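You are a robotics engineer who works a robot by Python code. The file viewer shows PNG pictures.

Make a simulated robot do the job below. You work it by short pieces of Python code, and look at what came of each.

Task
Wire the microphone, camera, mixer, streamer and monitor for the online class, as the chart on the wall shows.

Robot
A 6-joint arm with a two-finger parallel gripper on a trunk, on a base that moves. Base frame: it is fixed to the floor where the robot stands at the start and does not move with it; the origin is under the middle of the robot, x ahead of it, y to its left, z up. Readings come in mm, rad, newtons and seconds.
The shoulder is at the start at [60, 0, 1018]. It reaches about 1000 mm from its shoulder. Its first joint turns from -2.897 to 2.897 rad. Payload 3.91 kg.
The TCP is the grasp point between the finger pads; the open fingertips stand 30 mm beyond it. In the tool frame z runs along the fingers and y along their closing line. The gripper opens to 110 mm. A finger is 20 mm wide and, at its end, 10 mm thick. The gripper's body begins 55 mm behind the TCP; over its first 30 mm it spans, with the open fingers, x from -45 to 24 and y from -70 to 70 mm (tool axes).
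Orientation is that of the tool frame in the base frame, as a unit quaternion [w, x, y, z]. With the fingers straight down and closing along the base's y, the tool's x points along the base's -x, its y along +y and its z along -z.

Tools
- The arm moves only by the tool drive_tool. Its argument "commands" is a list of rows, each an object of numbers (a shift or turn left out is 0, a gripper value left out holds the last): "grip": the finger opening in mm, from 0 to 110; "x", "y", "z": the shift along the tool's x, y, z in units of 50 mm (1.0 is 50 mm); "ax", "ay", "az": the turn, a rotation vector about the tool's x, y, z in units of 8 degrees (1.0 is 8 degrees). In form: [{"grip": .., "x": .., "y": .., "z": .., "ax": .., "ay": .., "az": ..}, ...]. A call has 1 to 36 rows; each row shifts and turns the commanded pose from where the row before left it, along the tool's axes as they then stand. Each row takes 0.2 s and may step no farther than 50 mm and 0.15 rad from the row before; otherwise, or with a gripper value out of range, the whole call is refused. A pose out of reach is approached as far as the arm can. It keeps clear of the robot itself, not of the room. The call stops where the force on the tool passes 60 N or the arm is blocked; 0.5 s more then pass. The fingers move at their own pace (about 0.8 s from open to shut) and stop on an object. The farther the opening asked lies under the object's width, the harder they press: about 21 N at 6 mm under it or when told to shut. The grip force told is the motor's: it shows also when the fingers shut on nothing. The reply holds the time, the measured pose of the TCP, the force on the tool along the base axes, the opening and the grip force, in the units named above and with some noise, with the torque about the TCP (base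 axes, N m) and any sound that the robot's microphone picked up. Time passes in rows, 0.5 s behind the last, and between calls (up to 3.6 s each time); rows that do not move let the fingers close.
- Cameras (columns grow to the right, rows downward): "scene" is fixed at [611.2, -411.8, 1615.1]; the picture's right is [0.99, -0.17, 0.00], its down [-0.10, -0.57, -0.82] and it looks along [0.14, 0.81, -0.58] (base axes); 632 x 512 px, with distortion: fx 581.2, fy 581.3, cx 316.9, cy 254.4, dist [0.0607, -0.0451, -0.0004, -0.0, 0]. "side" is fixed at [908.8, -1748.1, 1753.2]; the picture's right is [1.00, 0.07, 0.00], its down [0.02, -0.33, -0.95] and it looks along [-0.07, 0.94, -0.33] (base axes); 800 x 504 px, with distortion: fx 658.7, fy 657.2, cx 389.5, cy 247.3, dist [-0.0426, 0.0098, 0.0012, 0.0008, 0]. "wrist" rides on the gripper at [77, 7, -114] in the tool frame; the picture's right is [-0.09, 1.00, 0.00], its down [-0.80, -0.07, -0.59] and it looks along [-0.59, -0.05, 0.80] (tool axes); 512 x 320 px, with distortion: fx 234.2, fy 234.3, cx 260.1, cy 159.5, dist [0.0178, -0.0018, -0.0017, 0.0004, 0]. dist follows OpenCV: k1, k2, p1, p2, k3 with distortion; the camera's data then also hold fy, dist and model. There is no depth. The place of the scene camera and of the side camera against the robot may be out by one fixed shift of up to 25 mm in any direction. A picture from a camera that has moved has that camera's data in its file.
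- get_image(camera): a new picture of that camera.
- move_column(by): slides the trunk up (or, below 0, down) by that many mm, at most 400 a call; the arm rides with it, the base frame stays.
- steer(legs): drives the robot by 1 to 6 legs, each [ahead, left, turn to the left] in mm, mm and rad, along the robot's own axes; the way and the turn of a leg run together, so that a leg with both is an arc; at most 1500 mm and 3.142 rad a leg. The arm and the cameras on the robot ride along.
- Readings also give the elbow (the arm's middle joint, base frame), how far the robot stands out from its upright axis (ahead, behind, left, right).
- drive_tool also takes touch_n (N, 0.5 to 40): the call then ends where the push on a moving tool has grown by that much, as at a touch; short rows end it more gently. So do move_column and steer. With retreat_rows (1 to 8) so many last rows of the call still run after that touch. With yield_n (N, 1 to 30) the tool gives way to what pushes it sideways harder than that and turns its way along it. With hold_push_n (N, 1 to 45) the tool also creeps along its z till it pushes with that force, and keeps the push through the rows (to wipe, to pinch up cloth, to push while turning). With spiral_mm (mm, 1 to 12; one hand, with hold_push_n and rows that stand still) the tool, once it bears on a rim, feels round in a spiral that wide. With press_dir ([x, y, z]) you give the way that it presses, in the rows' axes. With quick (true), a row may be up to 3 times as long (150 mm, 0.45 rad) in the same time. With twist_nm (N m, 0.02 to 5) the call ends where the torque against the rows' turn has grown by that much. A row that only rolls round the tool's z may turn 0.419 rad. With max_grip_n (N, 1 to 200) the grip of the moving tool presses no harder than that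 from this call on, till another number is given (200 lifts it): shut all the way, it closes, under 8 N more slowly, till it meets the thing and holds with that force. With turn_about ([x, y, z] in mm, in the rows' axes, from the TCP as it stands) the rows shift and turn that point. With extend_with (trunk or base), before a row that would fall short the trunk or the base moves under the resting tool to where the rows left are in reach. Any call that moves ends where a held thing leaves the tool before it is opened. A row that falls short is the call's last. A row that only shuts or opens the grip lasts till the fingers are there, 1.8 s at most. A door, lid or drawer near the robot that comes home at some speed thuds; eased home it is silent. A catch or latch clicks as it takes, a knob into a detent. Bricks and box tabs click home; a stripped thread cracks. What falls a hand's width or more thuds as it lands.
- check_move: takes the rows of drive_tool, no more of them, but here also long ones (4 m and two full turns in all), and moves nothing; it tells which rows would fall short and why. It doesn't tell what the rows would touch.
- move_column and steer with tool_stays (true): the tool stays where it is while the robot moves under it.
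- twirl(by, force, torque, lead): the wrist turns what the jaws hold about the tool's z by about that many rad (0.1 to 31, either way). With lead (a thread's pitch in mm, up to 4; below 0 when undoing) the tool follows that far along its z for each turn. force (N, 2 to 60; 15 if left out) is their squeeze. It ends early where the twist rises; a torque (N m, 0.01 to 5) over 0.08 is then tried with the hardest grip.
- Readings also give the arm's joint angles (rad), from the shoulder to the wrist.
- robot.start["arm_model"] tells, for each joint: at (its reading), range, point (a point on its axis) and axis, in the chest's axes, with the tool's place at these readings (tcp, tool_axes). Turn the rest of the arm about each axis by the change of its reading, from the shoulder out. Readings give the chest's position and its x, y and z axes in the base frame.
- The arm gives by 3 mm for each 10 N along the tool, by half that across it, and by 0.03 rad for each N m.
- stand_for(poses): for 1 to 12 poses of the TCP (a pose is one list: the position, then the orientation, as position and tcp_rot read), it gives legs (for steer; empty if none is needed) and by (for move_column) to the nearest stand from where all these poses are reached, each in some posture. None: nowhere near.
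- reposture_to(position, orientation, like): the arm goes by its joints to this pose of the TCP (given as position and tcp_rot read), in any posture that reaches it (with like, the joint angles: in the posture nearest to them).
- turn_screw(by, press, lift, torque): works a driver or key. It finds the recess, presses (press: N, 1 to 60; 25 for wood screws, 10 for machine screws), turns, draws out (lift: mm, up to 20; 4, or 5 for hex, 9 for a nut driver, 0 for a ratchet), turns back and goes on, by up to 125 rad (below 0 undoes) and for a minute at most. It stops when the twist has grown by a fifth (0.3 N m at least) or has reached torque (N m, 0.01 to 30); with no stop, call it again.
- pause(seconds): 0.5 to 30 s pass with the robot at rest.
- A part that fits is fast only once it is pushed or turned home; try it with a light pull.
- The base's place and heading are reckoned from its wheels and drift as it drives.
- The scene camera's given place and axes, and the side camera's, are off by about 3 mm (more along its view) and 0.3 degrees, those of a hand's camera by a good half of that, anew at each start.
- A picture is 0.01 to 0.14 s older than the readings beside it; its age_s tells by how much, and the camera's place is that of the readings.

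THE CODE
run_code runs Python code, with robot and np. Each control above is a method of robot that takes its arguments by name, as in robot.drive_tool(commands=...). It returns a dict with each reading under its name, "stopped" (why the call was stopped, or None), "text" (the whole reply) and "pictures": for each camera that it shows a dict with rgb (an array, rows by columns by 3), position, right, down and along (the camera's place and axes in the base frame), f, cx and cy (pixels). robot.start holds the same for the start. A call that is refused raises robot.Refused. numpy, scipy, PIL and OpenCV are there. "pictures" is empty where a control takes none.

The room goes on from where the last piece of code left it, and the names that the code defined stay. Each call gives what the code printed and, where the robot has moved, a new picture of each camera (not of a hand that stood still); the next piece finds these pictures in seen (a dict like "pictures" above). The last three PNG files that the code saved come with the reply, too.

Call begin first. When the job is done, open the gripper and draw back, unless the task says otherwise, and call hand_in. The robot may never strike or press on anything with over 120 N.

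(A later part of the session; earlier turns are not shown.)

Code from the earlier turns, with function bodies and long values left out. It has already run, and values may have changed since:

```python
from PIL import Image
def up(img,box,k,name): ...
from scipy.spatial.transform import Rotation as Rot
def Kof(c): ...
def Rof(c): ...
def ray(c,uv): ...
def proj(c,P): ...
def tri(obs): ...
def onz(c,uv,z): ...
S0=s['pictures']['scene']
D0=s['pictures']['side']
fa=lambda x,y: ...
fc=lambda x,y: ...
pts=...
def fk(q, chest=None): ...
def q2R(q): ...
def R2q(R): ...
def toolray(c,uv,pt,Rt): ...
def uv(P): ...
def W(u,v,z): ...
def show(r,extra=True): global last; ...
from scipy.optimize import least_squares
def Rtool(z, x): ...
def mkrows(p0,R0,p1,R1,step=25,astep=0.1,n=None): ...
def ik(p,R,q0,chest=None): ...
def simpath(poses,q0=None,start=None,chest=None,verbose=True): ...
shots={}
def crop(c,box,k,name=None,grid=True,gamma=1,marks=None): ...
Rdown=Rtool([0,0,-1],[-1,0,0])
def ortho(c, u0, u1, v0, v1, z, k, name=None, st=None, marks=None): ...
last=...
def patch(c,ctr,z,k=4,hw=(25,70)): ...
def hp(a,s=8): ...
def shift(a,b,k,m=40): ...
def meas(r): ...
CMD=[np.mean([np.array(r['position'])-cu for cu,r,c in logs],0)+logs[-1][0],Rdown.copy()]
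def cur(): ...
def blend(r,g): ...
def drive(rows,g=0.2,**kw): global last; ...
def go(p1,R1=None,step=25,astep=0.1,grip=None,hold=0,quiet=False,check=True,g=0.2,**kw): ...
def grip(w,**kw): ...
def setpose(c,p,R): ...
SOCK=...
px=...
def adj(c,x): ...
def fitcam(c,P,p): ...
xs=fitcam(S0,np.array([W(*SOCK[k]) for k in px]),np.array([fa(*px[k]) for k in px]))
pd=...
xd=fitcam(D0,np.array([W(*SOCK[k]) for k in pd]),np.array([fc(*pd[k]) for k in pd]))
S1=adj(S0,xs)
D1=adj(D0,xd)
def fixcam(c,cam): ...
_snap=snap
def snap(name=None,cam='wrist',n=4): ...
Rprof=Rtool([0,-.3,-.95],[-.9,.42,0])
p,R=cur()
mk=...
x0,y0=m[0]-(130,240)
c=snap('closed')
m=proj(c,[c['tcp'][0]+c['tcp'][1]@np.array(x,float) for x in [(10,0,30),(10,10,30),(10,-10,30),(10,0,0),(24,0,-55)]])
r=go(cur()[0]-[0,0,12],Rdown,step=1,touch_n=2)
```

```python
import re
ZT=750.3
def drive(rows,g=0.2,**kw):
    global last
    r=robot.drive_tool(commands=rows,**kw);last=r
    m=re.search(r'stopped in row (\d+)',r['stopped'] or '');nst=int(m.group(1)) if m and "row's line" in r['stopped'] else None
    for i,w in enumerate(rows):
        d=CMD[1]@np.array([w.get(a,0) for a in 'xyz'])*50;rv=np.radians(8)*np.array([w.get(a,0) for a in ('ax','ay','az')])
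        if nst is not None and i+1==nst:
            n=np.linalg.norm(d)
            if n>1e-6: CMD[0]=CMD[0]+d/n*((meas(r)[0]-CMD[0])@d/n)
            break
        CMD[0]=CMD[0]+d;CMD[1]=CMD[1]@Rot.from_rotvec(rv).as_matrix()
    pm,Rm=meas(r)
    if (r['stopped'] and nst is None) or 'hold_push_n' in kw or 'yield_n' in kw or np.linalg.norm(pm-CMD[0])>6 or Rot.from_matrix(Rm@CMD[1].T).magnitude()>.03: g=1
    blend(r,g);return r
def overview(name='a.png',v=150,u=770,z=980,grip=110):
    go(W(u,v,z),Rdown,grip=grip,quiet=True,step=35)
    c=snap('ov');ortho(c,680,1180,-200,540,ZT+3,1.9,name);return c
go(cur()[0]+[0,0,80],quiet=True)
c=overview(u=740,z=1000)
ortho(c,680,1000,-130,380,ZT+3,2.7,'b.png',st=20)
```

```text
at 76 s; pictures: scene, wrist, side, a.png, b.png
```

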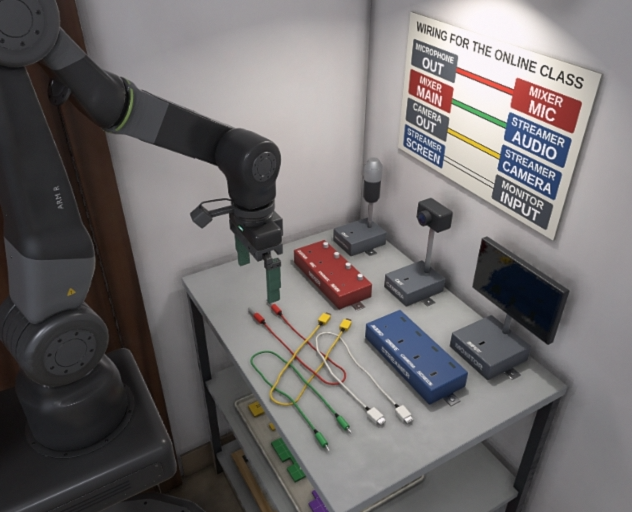

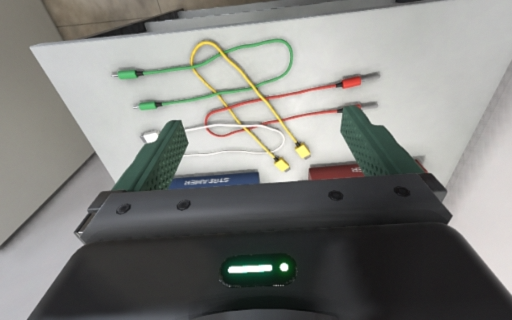

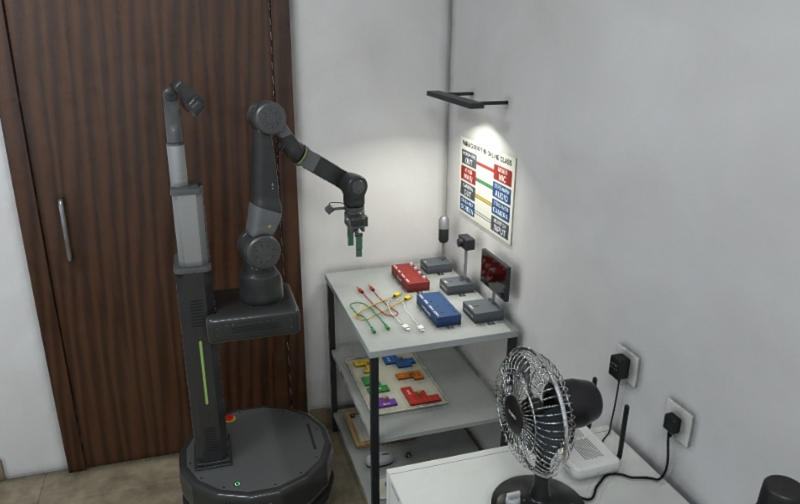

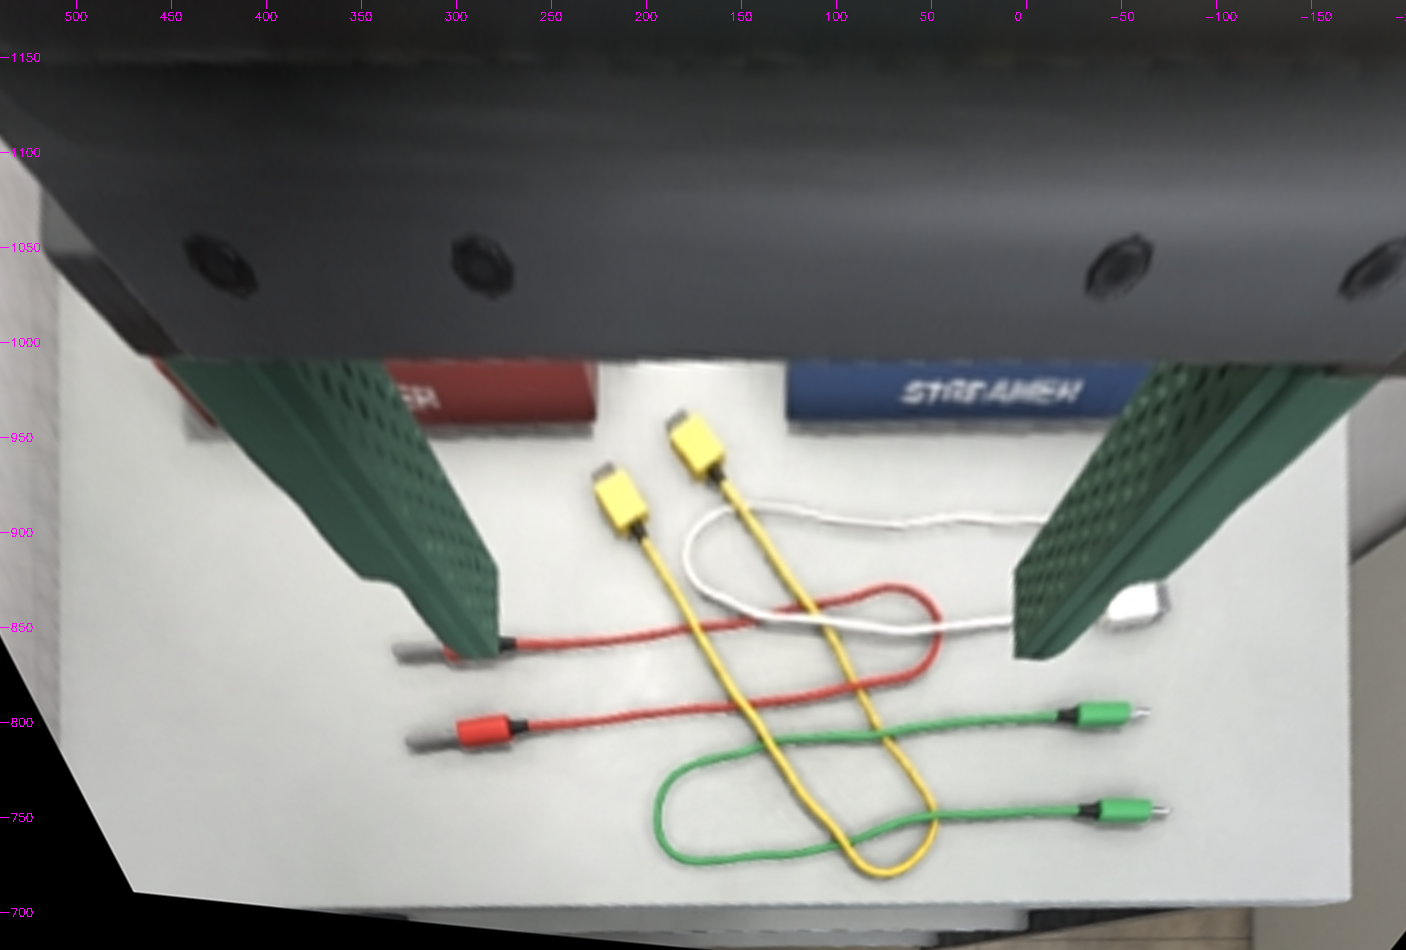

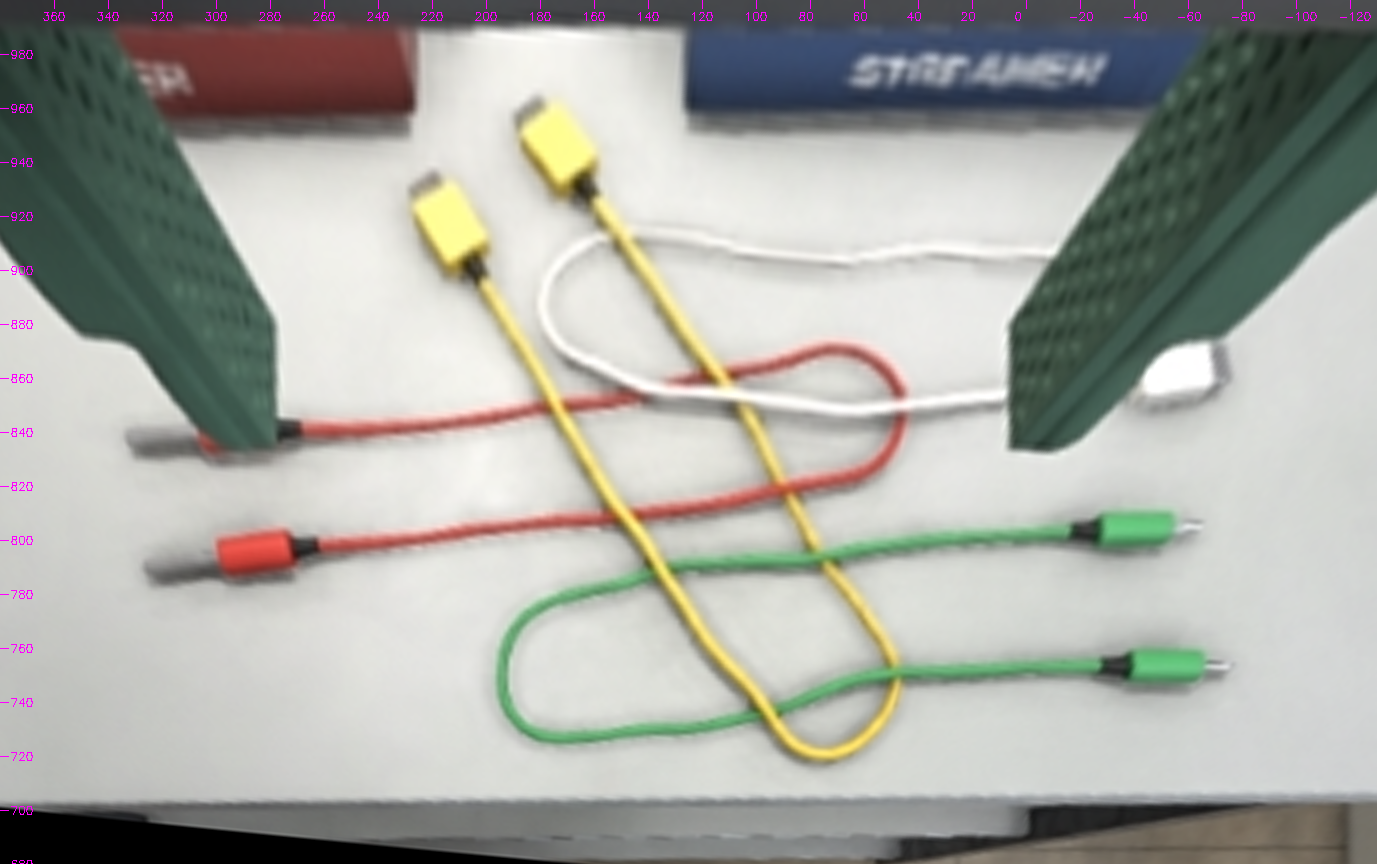

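```python
def dirv(a): return np.array([np.cos(np.radians(a)),np.sin(np.radians(a)),0])
def Rv(a): return Rtool([0,0,-1],-dirv(a))   # vertical tool, camera on the side opposite to heading a
go(W(917,212,830),Rv(30),grip=34)
c=snap('y1');ortho(c,880,980,150,260,ZT+8,8,'a.png',marks=[(917,212)])
```

```text
t 79.0 stopped: None uvz [919.1 212.5 829.1] F [-0.5 -1.2  0.1] M [0. 0. 0.] open 33.9 gf 0.1
   z [-0.004  0.002 -1.   ] x [-0.868 -0.497  0.003] q [-0.28  0.88  0.    1.51  0.    0.76 -0.25]
   err [ 2.1  0.5 -0.9] 0.34
at 79 s; pictures: scene, wrist, side, a.png
```

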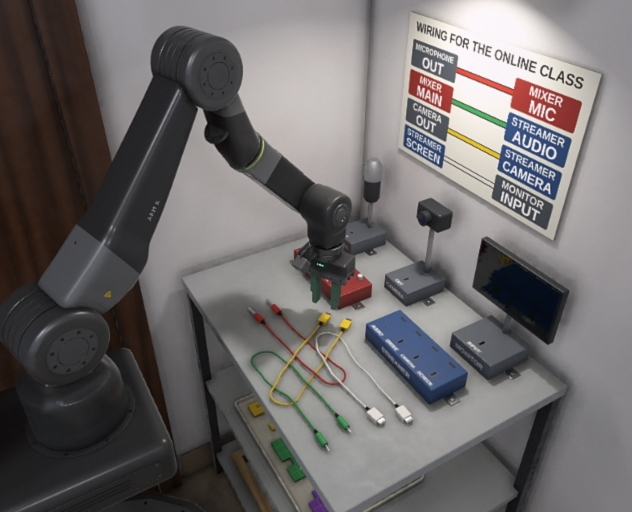

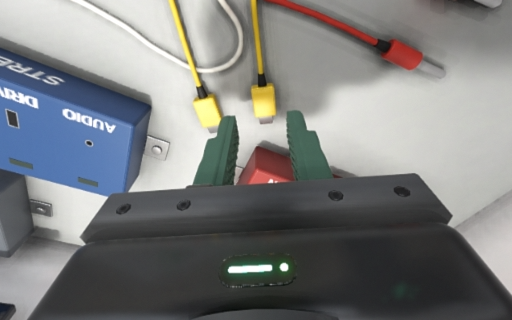

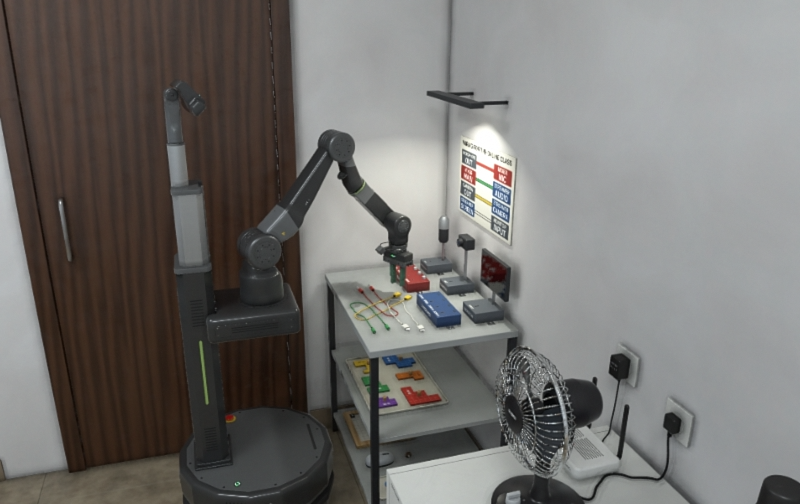

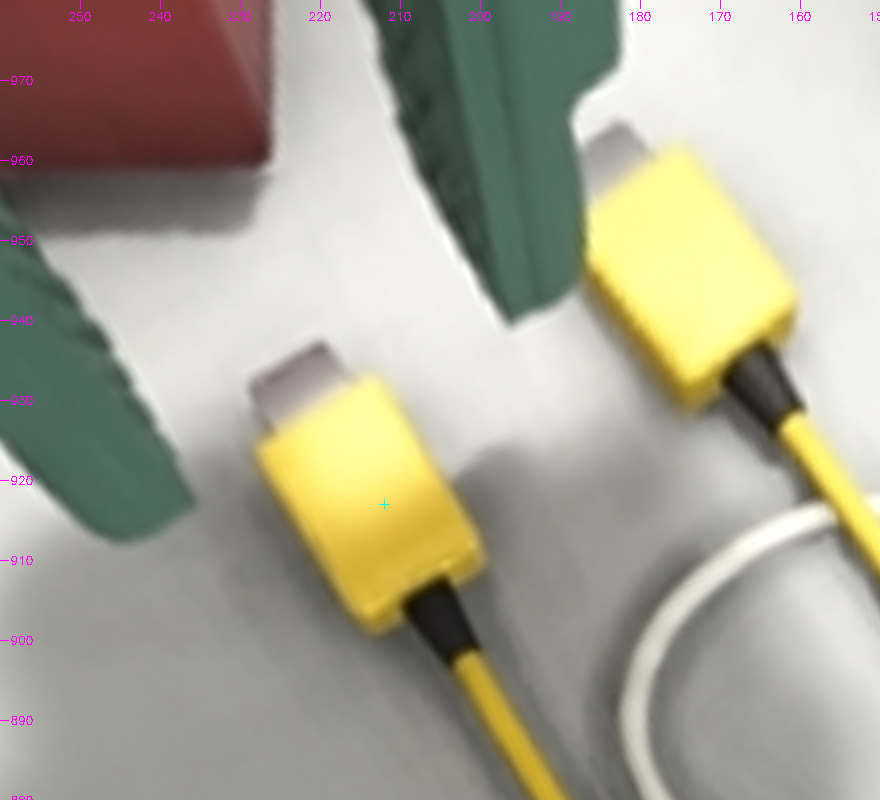

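```python
go(W(918.3,214.3,800),Rv(32),quiet=True)
go(W(918.3,214.3,ZT+31.8),Rv(32),step=4,touch_n=5)
grip(0)
snap('g1')
go(W(912,210,ZT+31.8+45),Rv(32),step=10)
c=snap('g2');Image.fromarray(np.hstack([crop(shots[k],(200,40,320,160),6) for k in ('g1','g2')])).save('a.png')
```

```text
t 81.1 stopped: None uvz [918.9 213.8 781.8] F [-0.1  0.7 -0.7] M [-0.01  0.    0.03] open 33.9 gf 0.0
   z [ 0.002 -0.004 -1.   ] x [-0.85  -0.527 -0.   ] q [-0.28  0.97  0.    1.51 -0.    0.66 -0.27]
   err [ 0.6 -0.5 -0.3] 0.31
t 81.8 stopped: None uvz [919.1 214.  782.2] F [-0.8  0.4 -0.4] M [-0.01 -0.01  0.01] open 18.3 gf 20.8
t 83.2 stopped: None uvz [912.  210.5 827.4] F [-0.1 -0.2  0.2] M [ 0.02 -0.05 -0.02] open 18.3 gf 20.5
   z [ 0.002 -0.004 -1.   ] x [-0.85  -0.527 -0.   ] q [-0.28  0.87  0.    1.54 -0.    0.73 -0.28]
   err [0.  0.5 0.3] 0.31
at 83 s; pictures: scene, wrist, side, a.png
```

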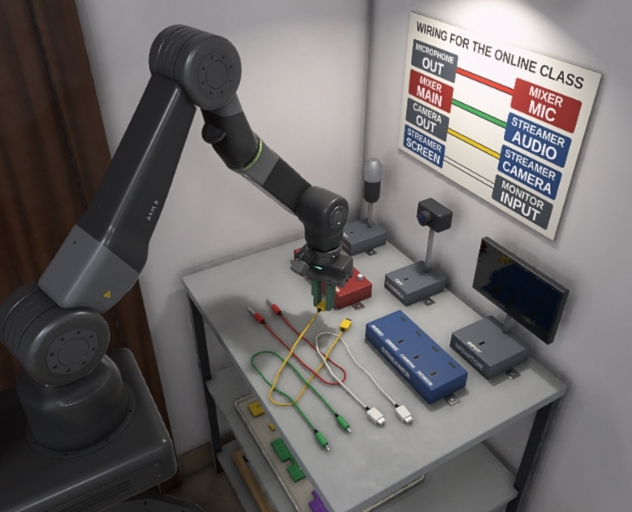

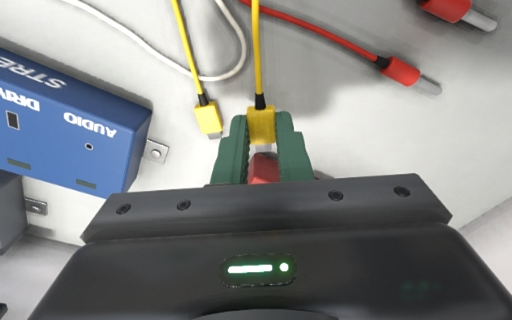

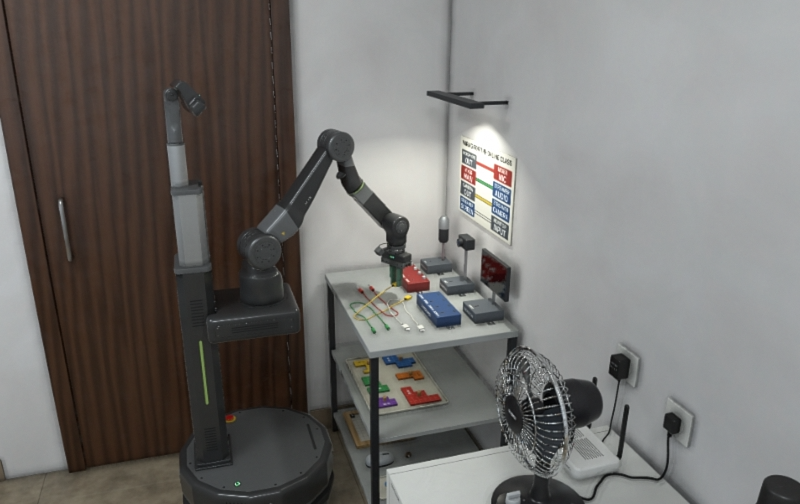

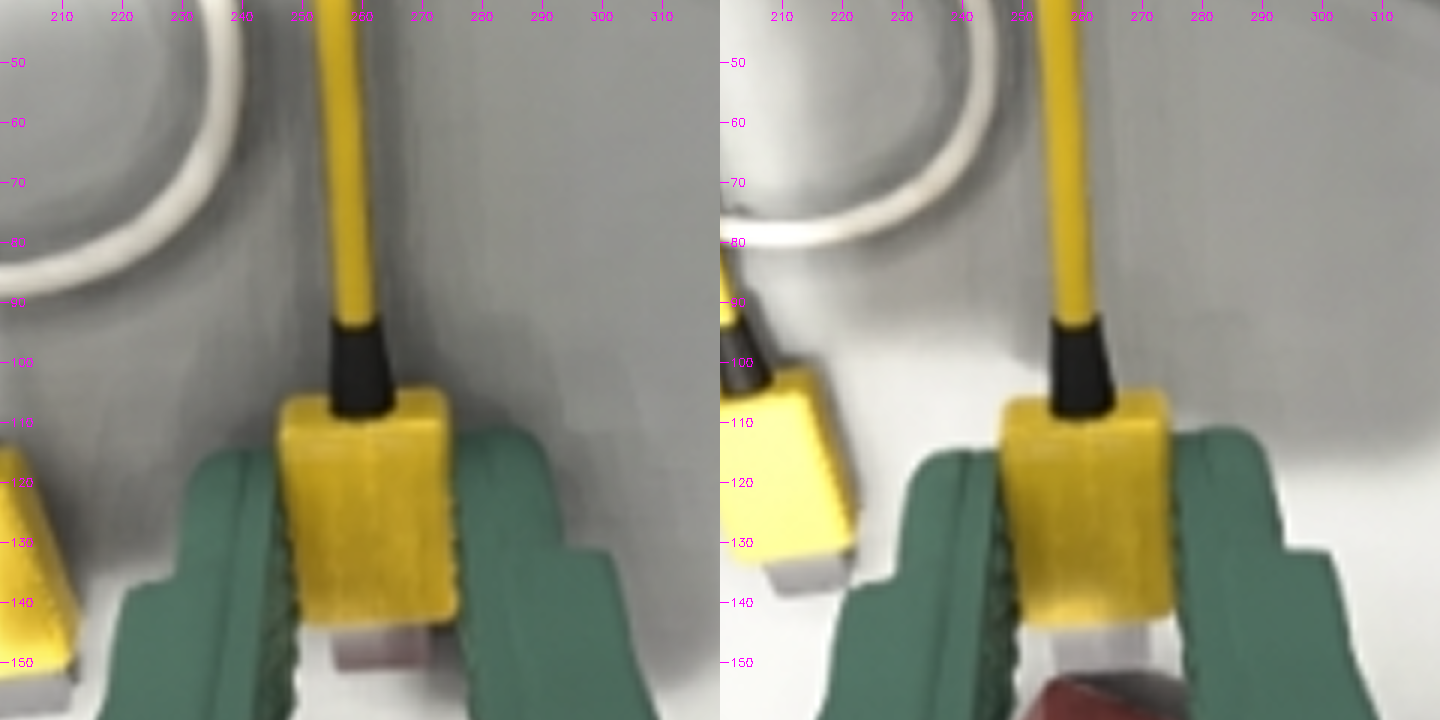

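```python
def path(poses,step=15,astep=0.08,quiet=False,**kw):
    ok,_=simpath(poses,verbose=False)
    if not ok: simpath(poses);raise RuntimeError('path not ok')
    p0,R0=cur();rows=[]
    for p1,R1 in poses:
        rows+=mkrows(p0,R0,p1,R1,step,astep);p0,R0=p1,R1
    while rows:
        r=drive(rows[:36],**kw);rows=rows[36:]
        if r['stopped']: break
    if not quiet or r['stopped']: show(r)
    return r
ps=[]
for a,rad,h in [(42,218,70),(55,216,80),(68,220,80),(80,228,65),(85,238,35)]:
    q=np.array([725,85,0])+rad*dirv(a);ps.append((W(q[0],q[1],ZT+32+h),Rv(a)))
path(ps)
c=snap(cam='scene');crop(c,(180,230,440,480),4,'a.png')
```

```text
t 87.2 stopped: None uvz [745.3 321.1 819. ] F [-0.7 -0.3  0. ] M [ 0.   -0.02  0.  ] open 18.3 gf 21.3
   z [-0.003  0.001 -1.   ] x [-0.084 -0.996 -0.   ] q [-0.68  0.75  0.    1.92  0.    0.48 -0.81]
at 87 s; pictures: scene, wrist, side, a.png
```

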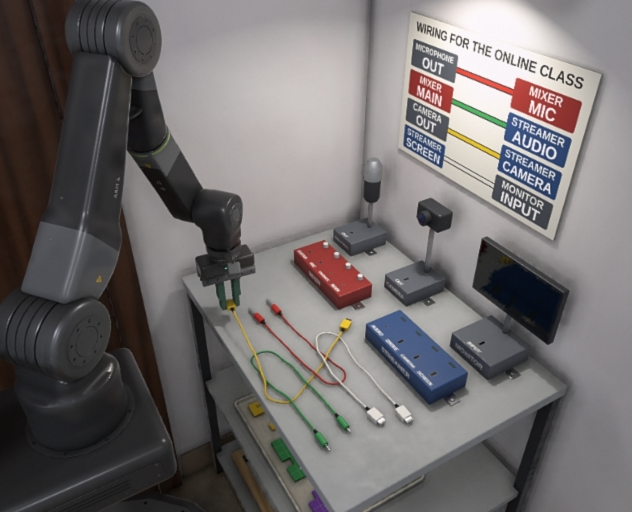

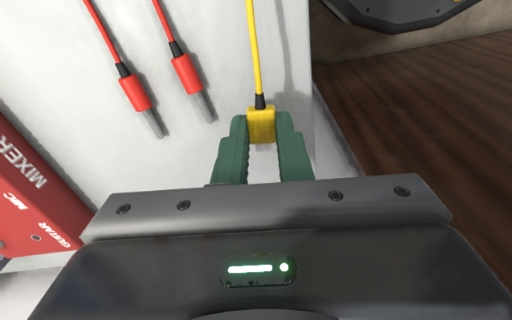

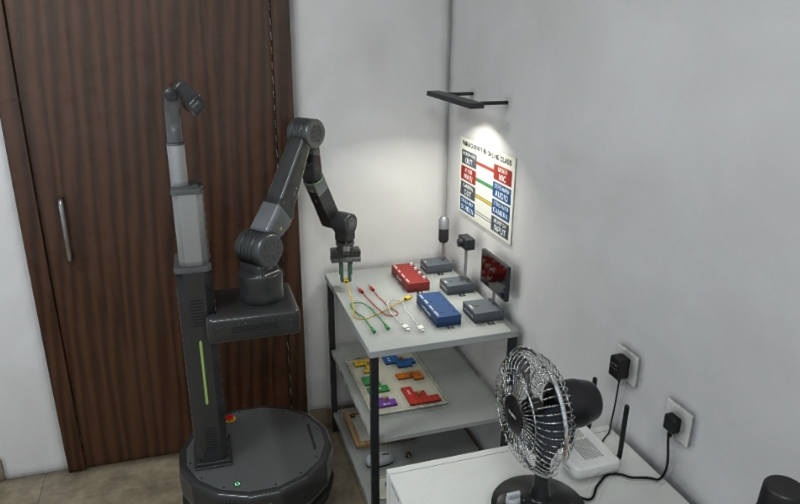

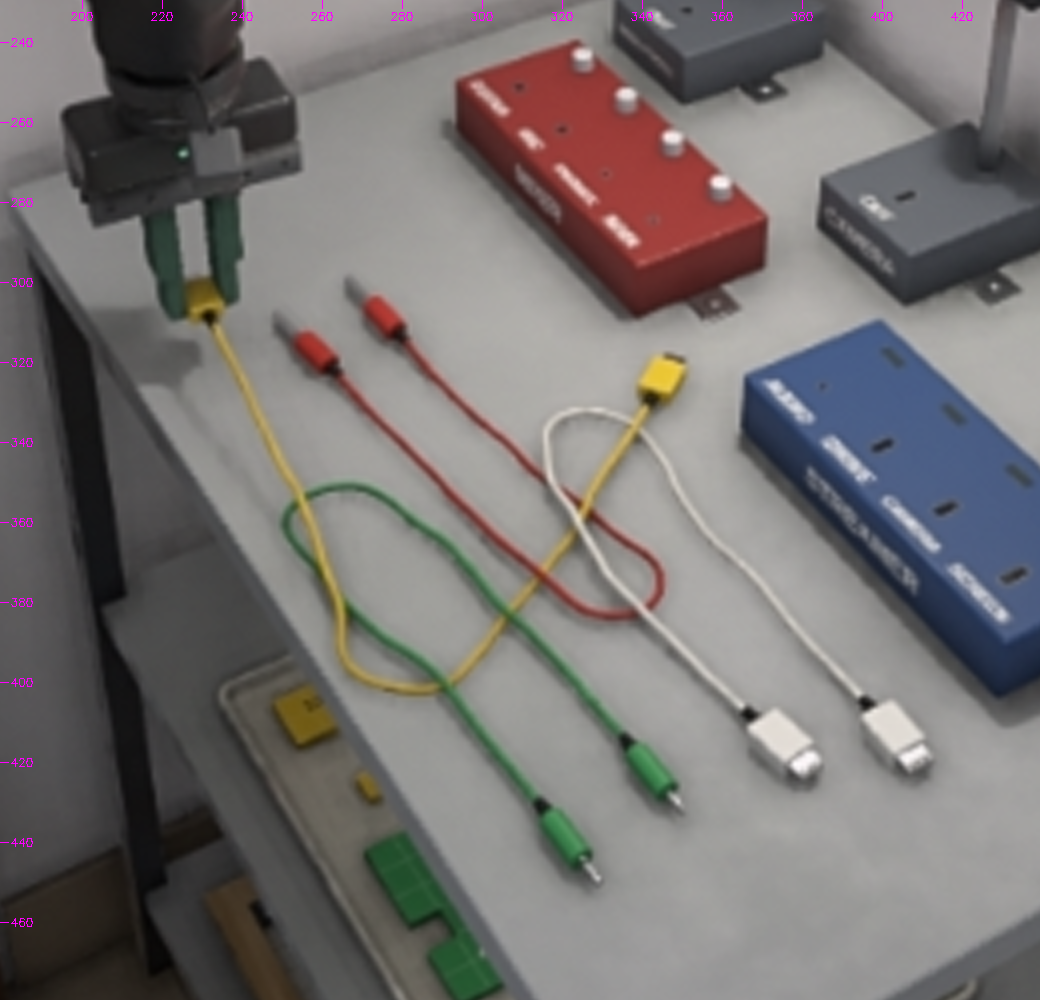

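```python
go(W(744,328,ZT+42),Rv(85),step=10,quiet=True)
go(W(744,329,ZT+31.8),Rv(85),step=3,touch_n=3)
grip(30)
go(cur()[0]+[0,0,90],quiet=True)
go(W(863,-53,850),Rv(98),grip=36,step=35)
c=snap('w1');ortho(c,810,930,-110,10,ZT+9,8,'a.png',marks=[(863,-53)])
```

```text
t 89.5 stopped: None uvz [744.7 329.2 781.8] F [0.4 0.5 0.2] M [-0.02 -0.02 -0.02] open 18.3 gf 21.1
   z [-0.001 -0.003 -1.   ] x [-0.087 -0.996  0.003] q [-0.69  0.85  0.    1.91  0.    0.39 -0.8 ]
   err [ 0.7  0.2 -0.3] 0.16
t 90.8 stopped: None uvz [744.5 329.2 781.7] F [-0.4 -0.2 -0.2] M [ 0.02 -0.02  0.01] open 30.1 gf 0.1
t 95.6 stopped: None uvz [863.3 -54.7 846.8] F [ 0.2 -0.2 -0.9] M [0.   0.   0.01] open 36.1 gf 0.1
   z [-0.003  0.    -1.   ] x [ 0.136 -0.991 -0.001] q [ 0.26  0.81  0.    1.58 -0.    0.75 -1.97]
   err [ 0.3 -1.7 -3.2] 0.24
at 96 s; pictures: scene, wrist, side, a.png
```

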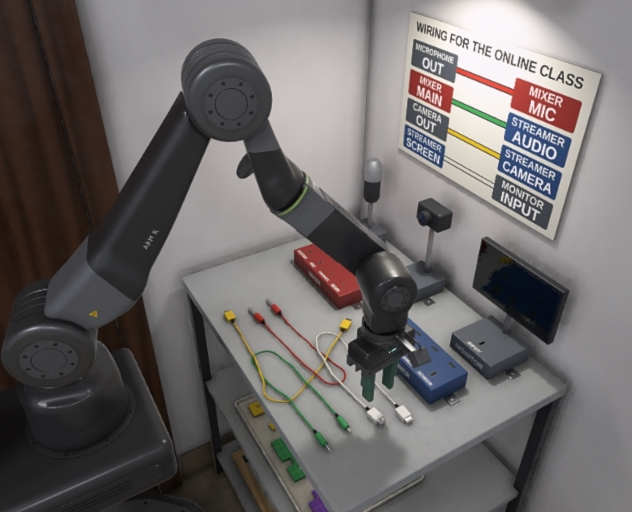

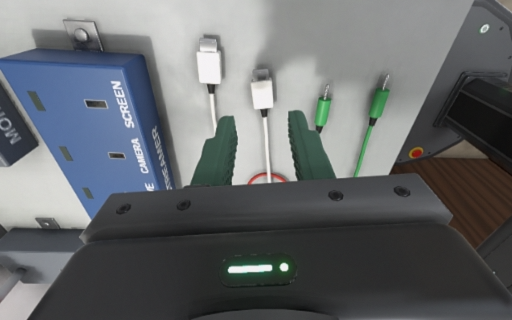

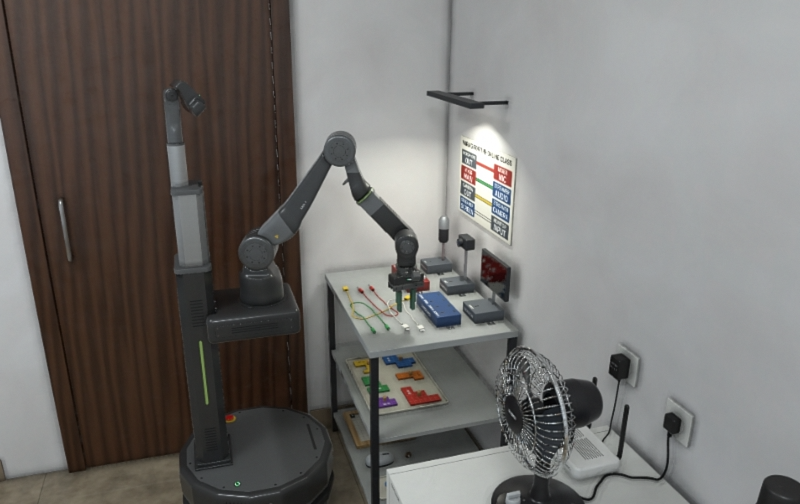

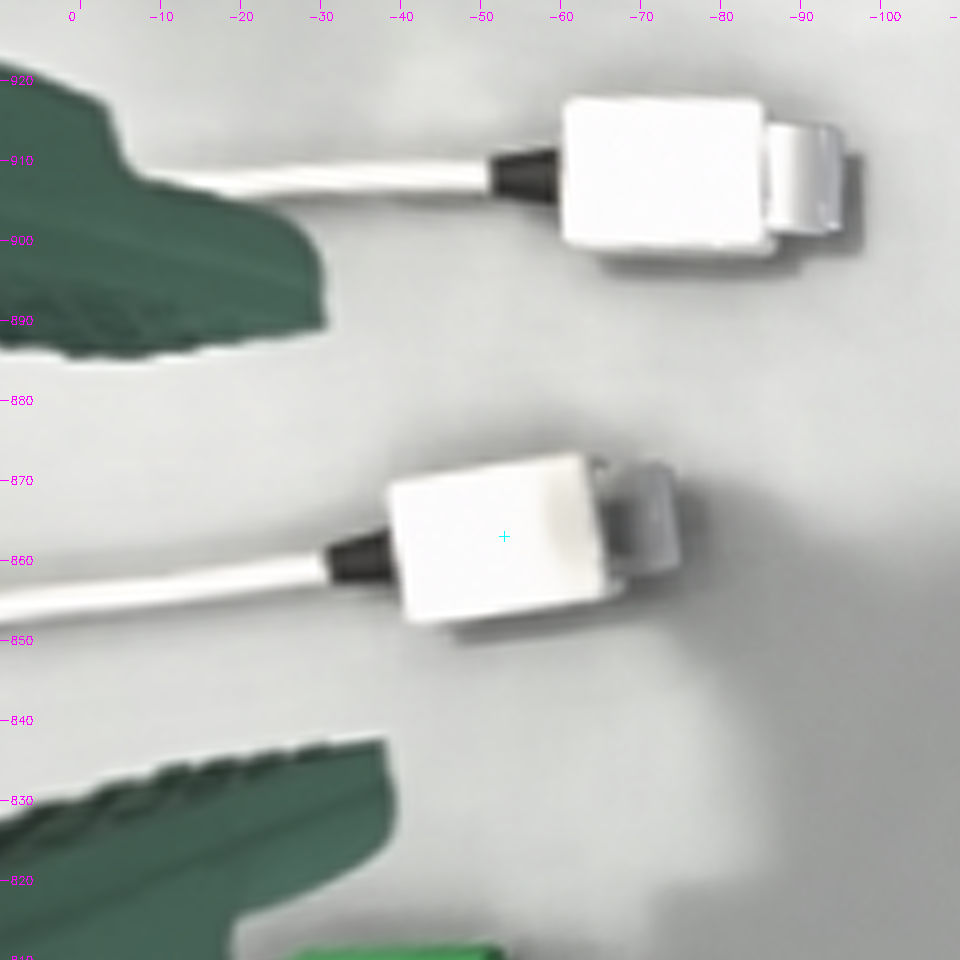

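```python
go(W(862.6,-51.5,800),Rv(97.5),quiet=True)
go(W(862.6,-51.5,ZT+31.8),step=4,touch_n=5)
grip(0)
go(W(860,-45,ZT+31.8+50),step=10)
snap('g1',n=8);crop(shots['g1'],(220,80,300,160),10,'b.png',gamma=1.6)
ps=[]
for a,rad,h in [(-100,200,90),(-120,175,130),(-145,160,150),(-180,150,160),(-210,160,150),(-235,180,125),(-255,200,90),(-265,208,50)]:
    piv=np.array([875,165,0])+np.array([35,10,0])*(-a-90)/180
    q=piv+rad*dirv(a);ps.append((W(q[0],q[1],ZT+32+h),Rv(a+180)))
path(ps,step=20,astep=.12)
c=snap(cam='scene');crop(c,(180,230,440,480),4,'a.png')
```

```text
t 97.9 stopped: None uvz [863.2 -51.5 782.2] F [ 0.2  0.3 -0.1] M [-0.01  0.    0.01] open 36.1 gf 0.0
   z [-0.003  0.    -1.   ] x [ 0.136 -0.991 -0.001] q [ 0.26  0.94  0.    1.59 -0.    0.61 -1.97]
   err [0.6 0.  0.1] 0.29
t 98.6 stopped: None uvz [862.9 -51.3 782.5] F [-0.8 -0.6 -0.5] M [ 0.01 -0.03 -0.01] open 18.1 gf 21.3
t 100.2 stopped: None uvz [859.8 -44.1 831.5] F [-0.8 -0.2  0.1] M [-0.02  0.02  0.03] open 18.1 gf 21.1
   z [-0.001  0.004 -1.   ] x [ 0.129 -0.992 -0.004] q [ 0.25  0.83  0.    1.61  0.01  0.7  -1.96]
   err [-0.2  0.9 -0.6] 0.32
t 108.2 stopped: None uvz [890.4 381.7 834.2] F [ 0.1 -0.8 -0.5] M [-0.   -0.01  0.  ] open 18.0 gf 20.7
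   z [ 0.004  0.005 -1.   ] x [-0.085  0.996  0.005] q [-0.59  0.9   0.    1.43  0.    0.8   2.07]
at 108 s; pictures: scene, wrist, side, b.png, a.png
```

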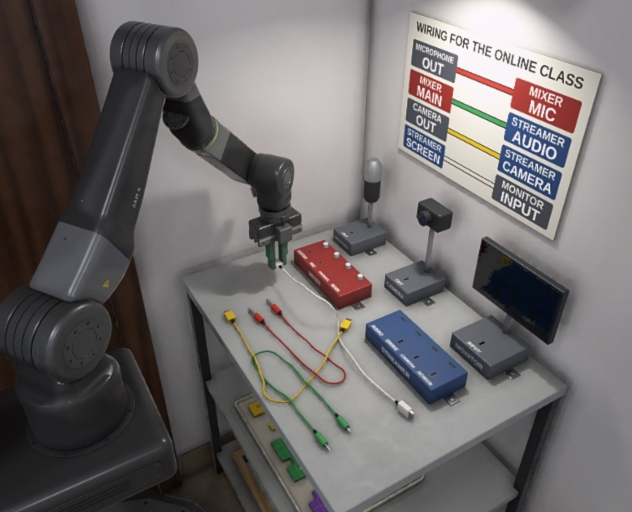

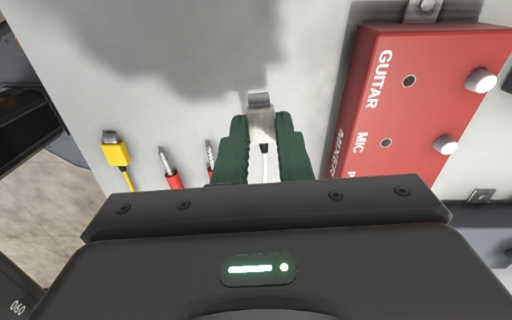

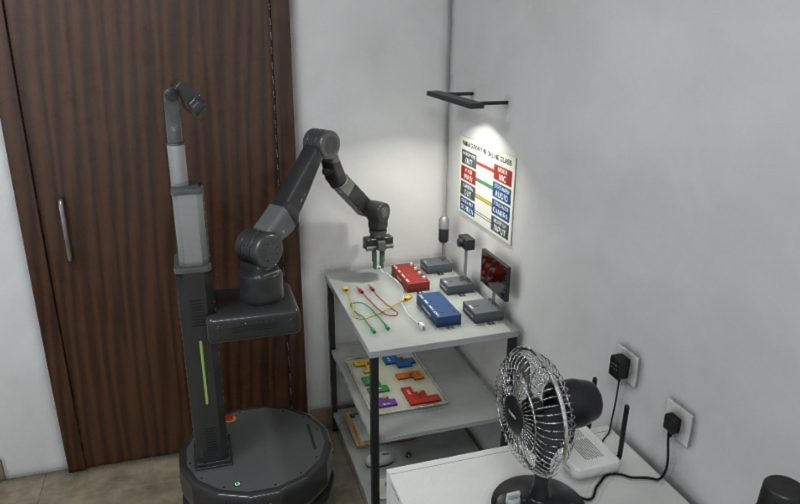

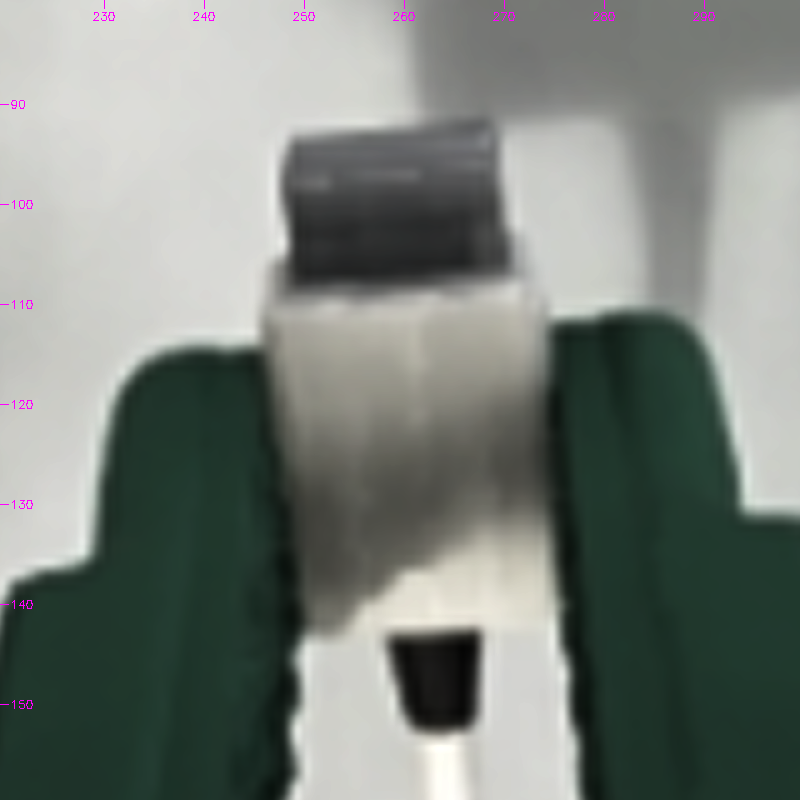

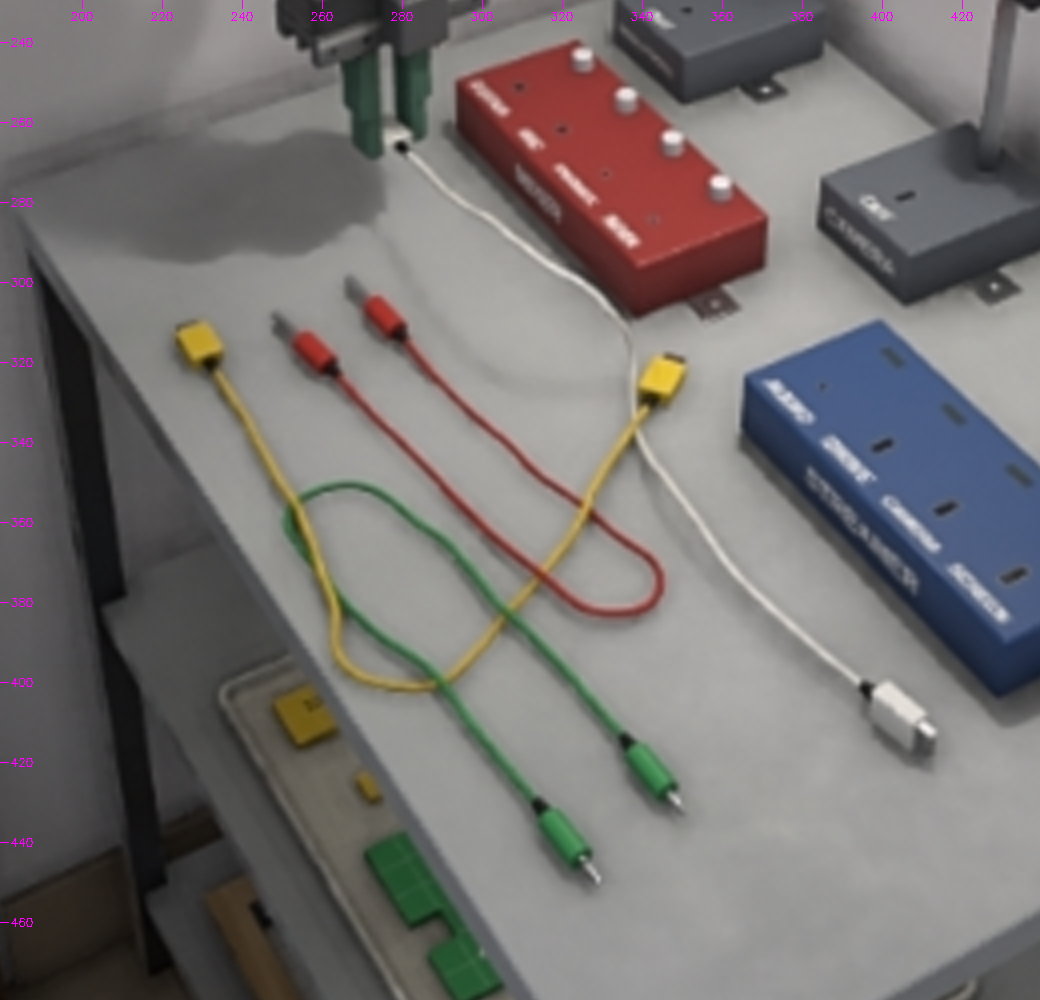

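```python
go(W(892,378,ZT+42),step=8,quiet=True)
go(W(892,378,ZT+31.8),step=3,touch_n=3)
grip(32)
go(cur()[0]+[0,0,90],quiet=True)
go(W(860,200,900),Rv(0),step=30,astep=.12,quiet=True)
c=overview(u=800,v=130,z=960)
ortho(c,700,1000,-130,430,ZT+3,2.5,'a.png',st=20)
c=snap(cam='scene');crop(c,(200,250,440,470),4,'b.png')
```

```text
t 111.1 stopped: None uvz [891.8 377.7 782.4] F [-1.2 -0.1 -0.3] M [0.   0.01 0.01] open 18.0 gf 20.6
   z [ 0.002  0.004 -1.   ] x [-0.085  0.996  0.004] q [-0.58  1.    0.    1.43  0.    0.71  2.06]
   err [-0.2 -0.3  0.3] 0.16
t 112.0 stopped: None uvz [891.9 377.7 782.5] F [ 0.4 -0.1  0.2] M [-0.02 -0.   -0.01] open 32.1 gf 0.1
at 118 s; pictures: scene, wrist, side, a.png, b.png
```

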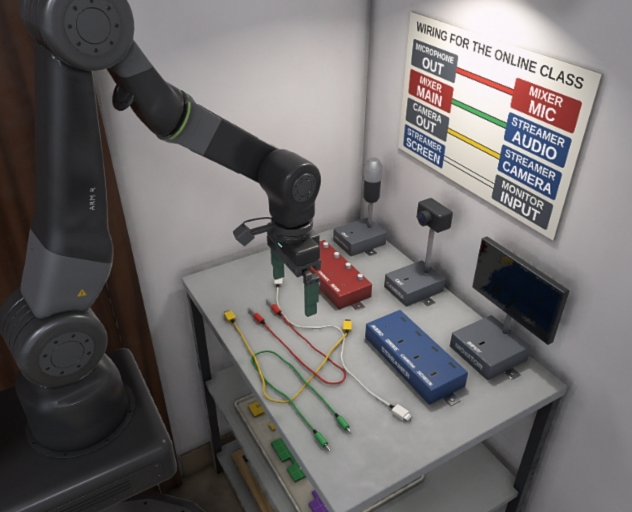

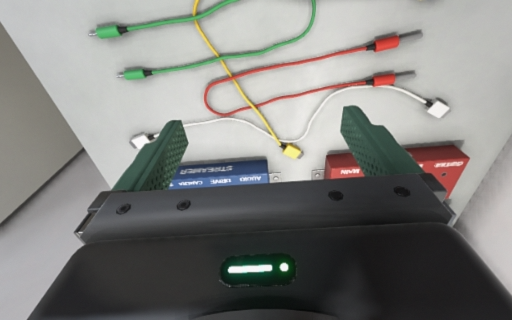

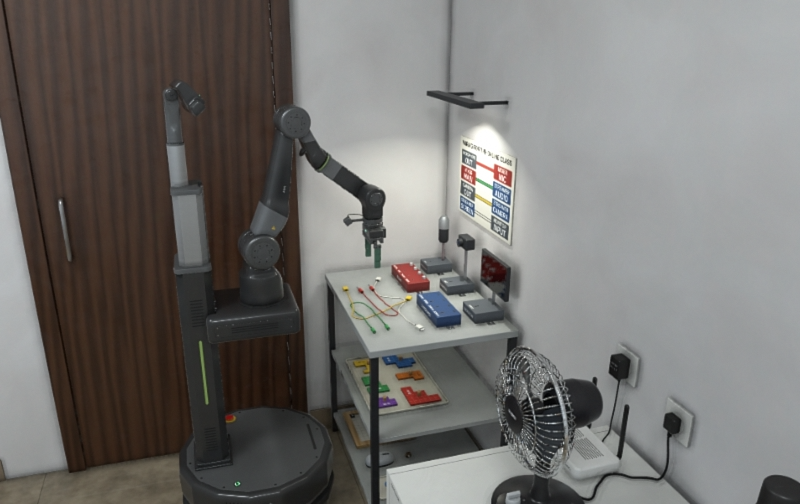

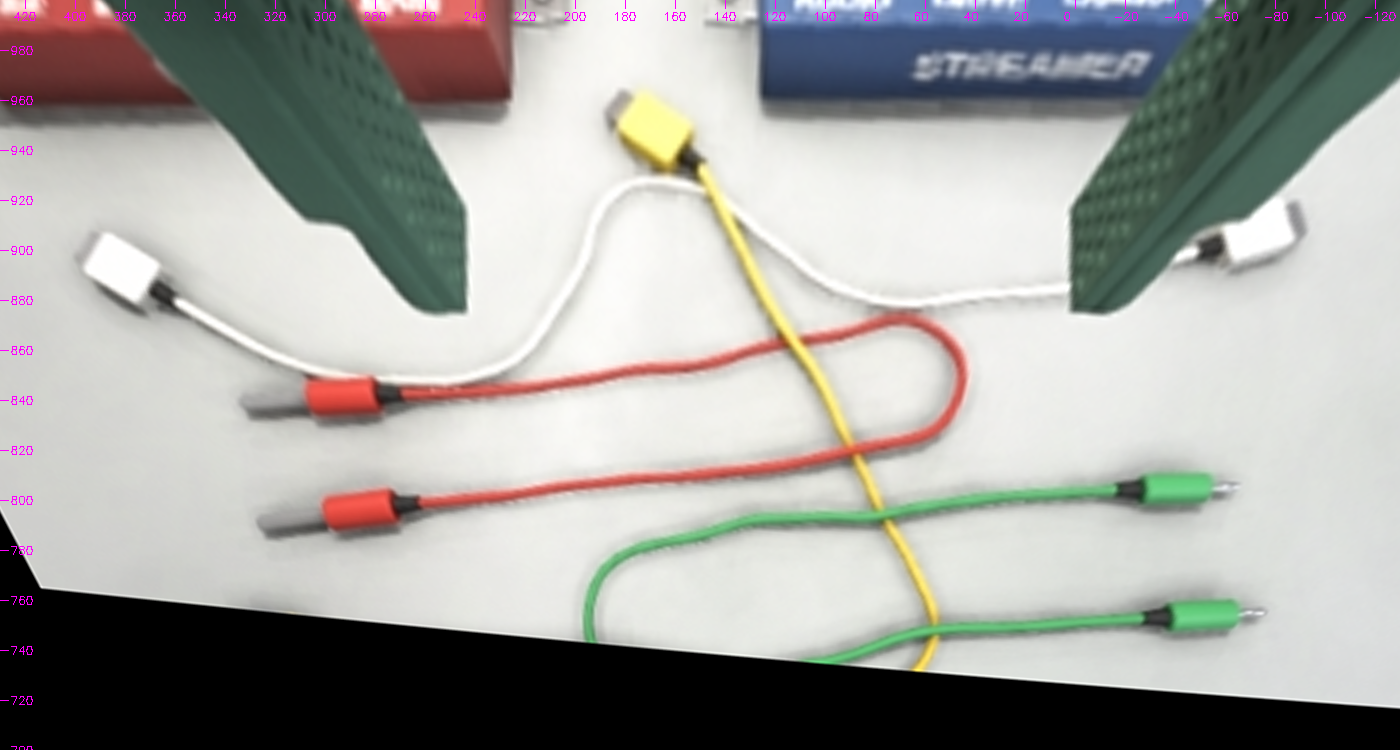

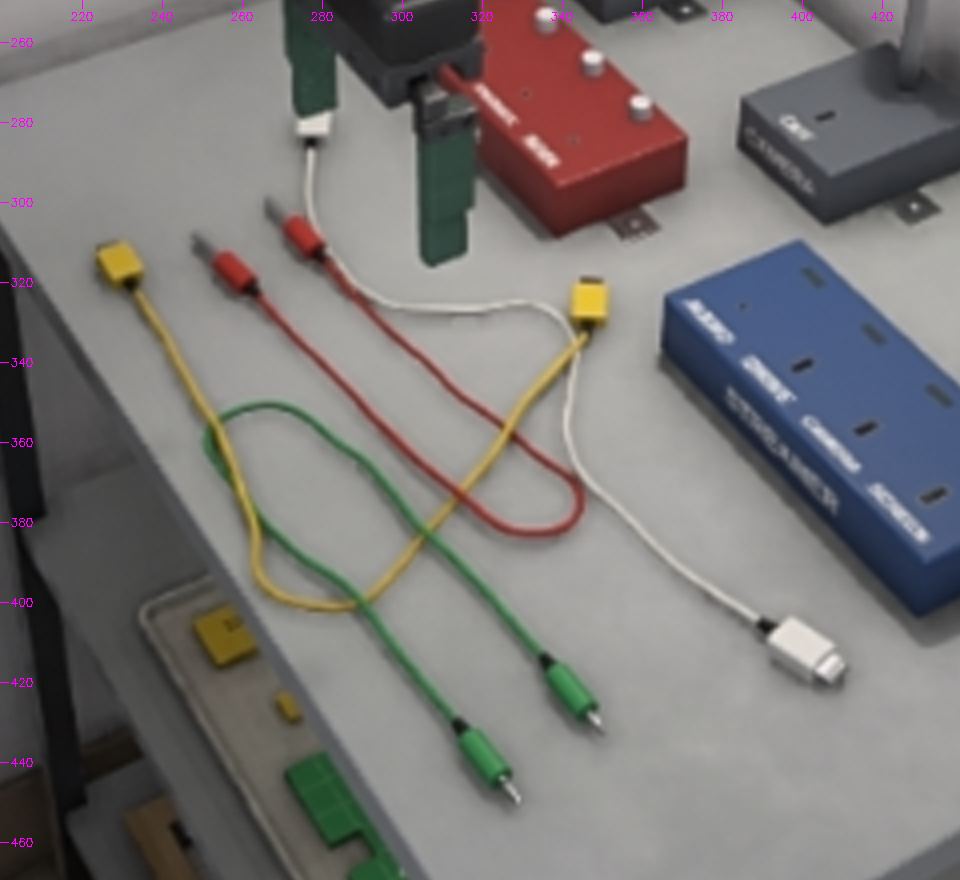

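```python
go(W(950,171,830),Rv(55),grip=28)
c=snap('y2');ortho(c,900,1000,120,230,ZT+9,8,'a.png',marks=[(950,171)])
```

```text
t 120.6 stopped: None uvz [950.4 170.1 829.1] F [0.8 0.5 0. ] M [ 0.02 -0.02 -0.02] open 28.2 gf 0.1
   z [-0.005 -0.004 -1.   ] x [-0.573 -0.819  0.006] q [-0.18  0.91  0.    1.42 -0.    0.81 -0.78]
   err [ 0.4 -0.9 -0.9] 0.36
at 121 s; pictures: scene, wrist, side, a.png
```

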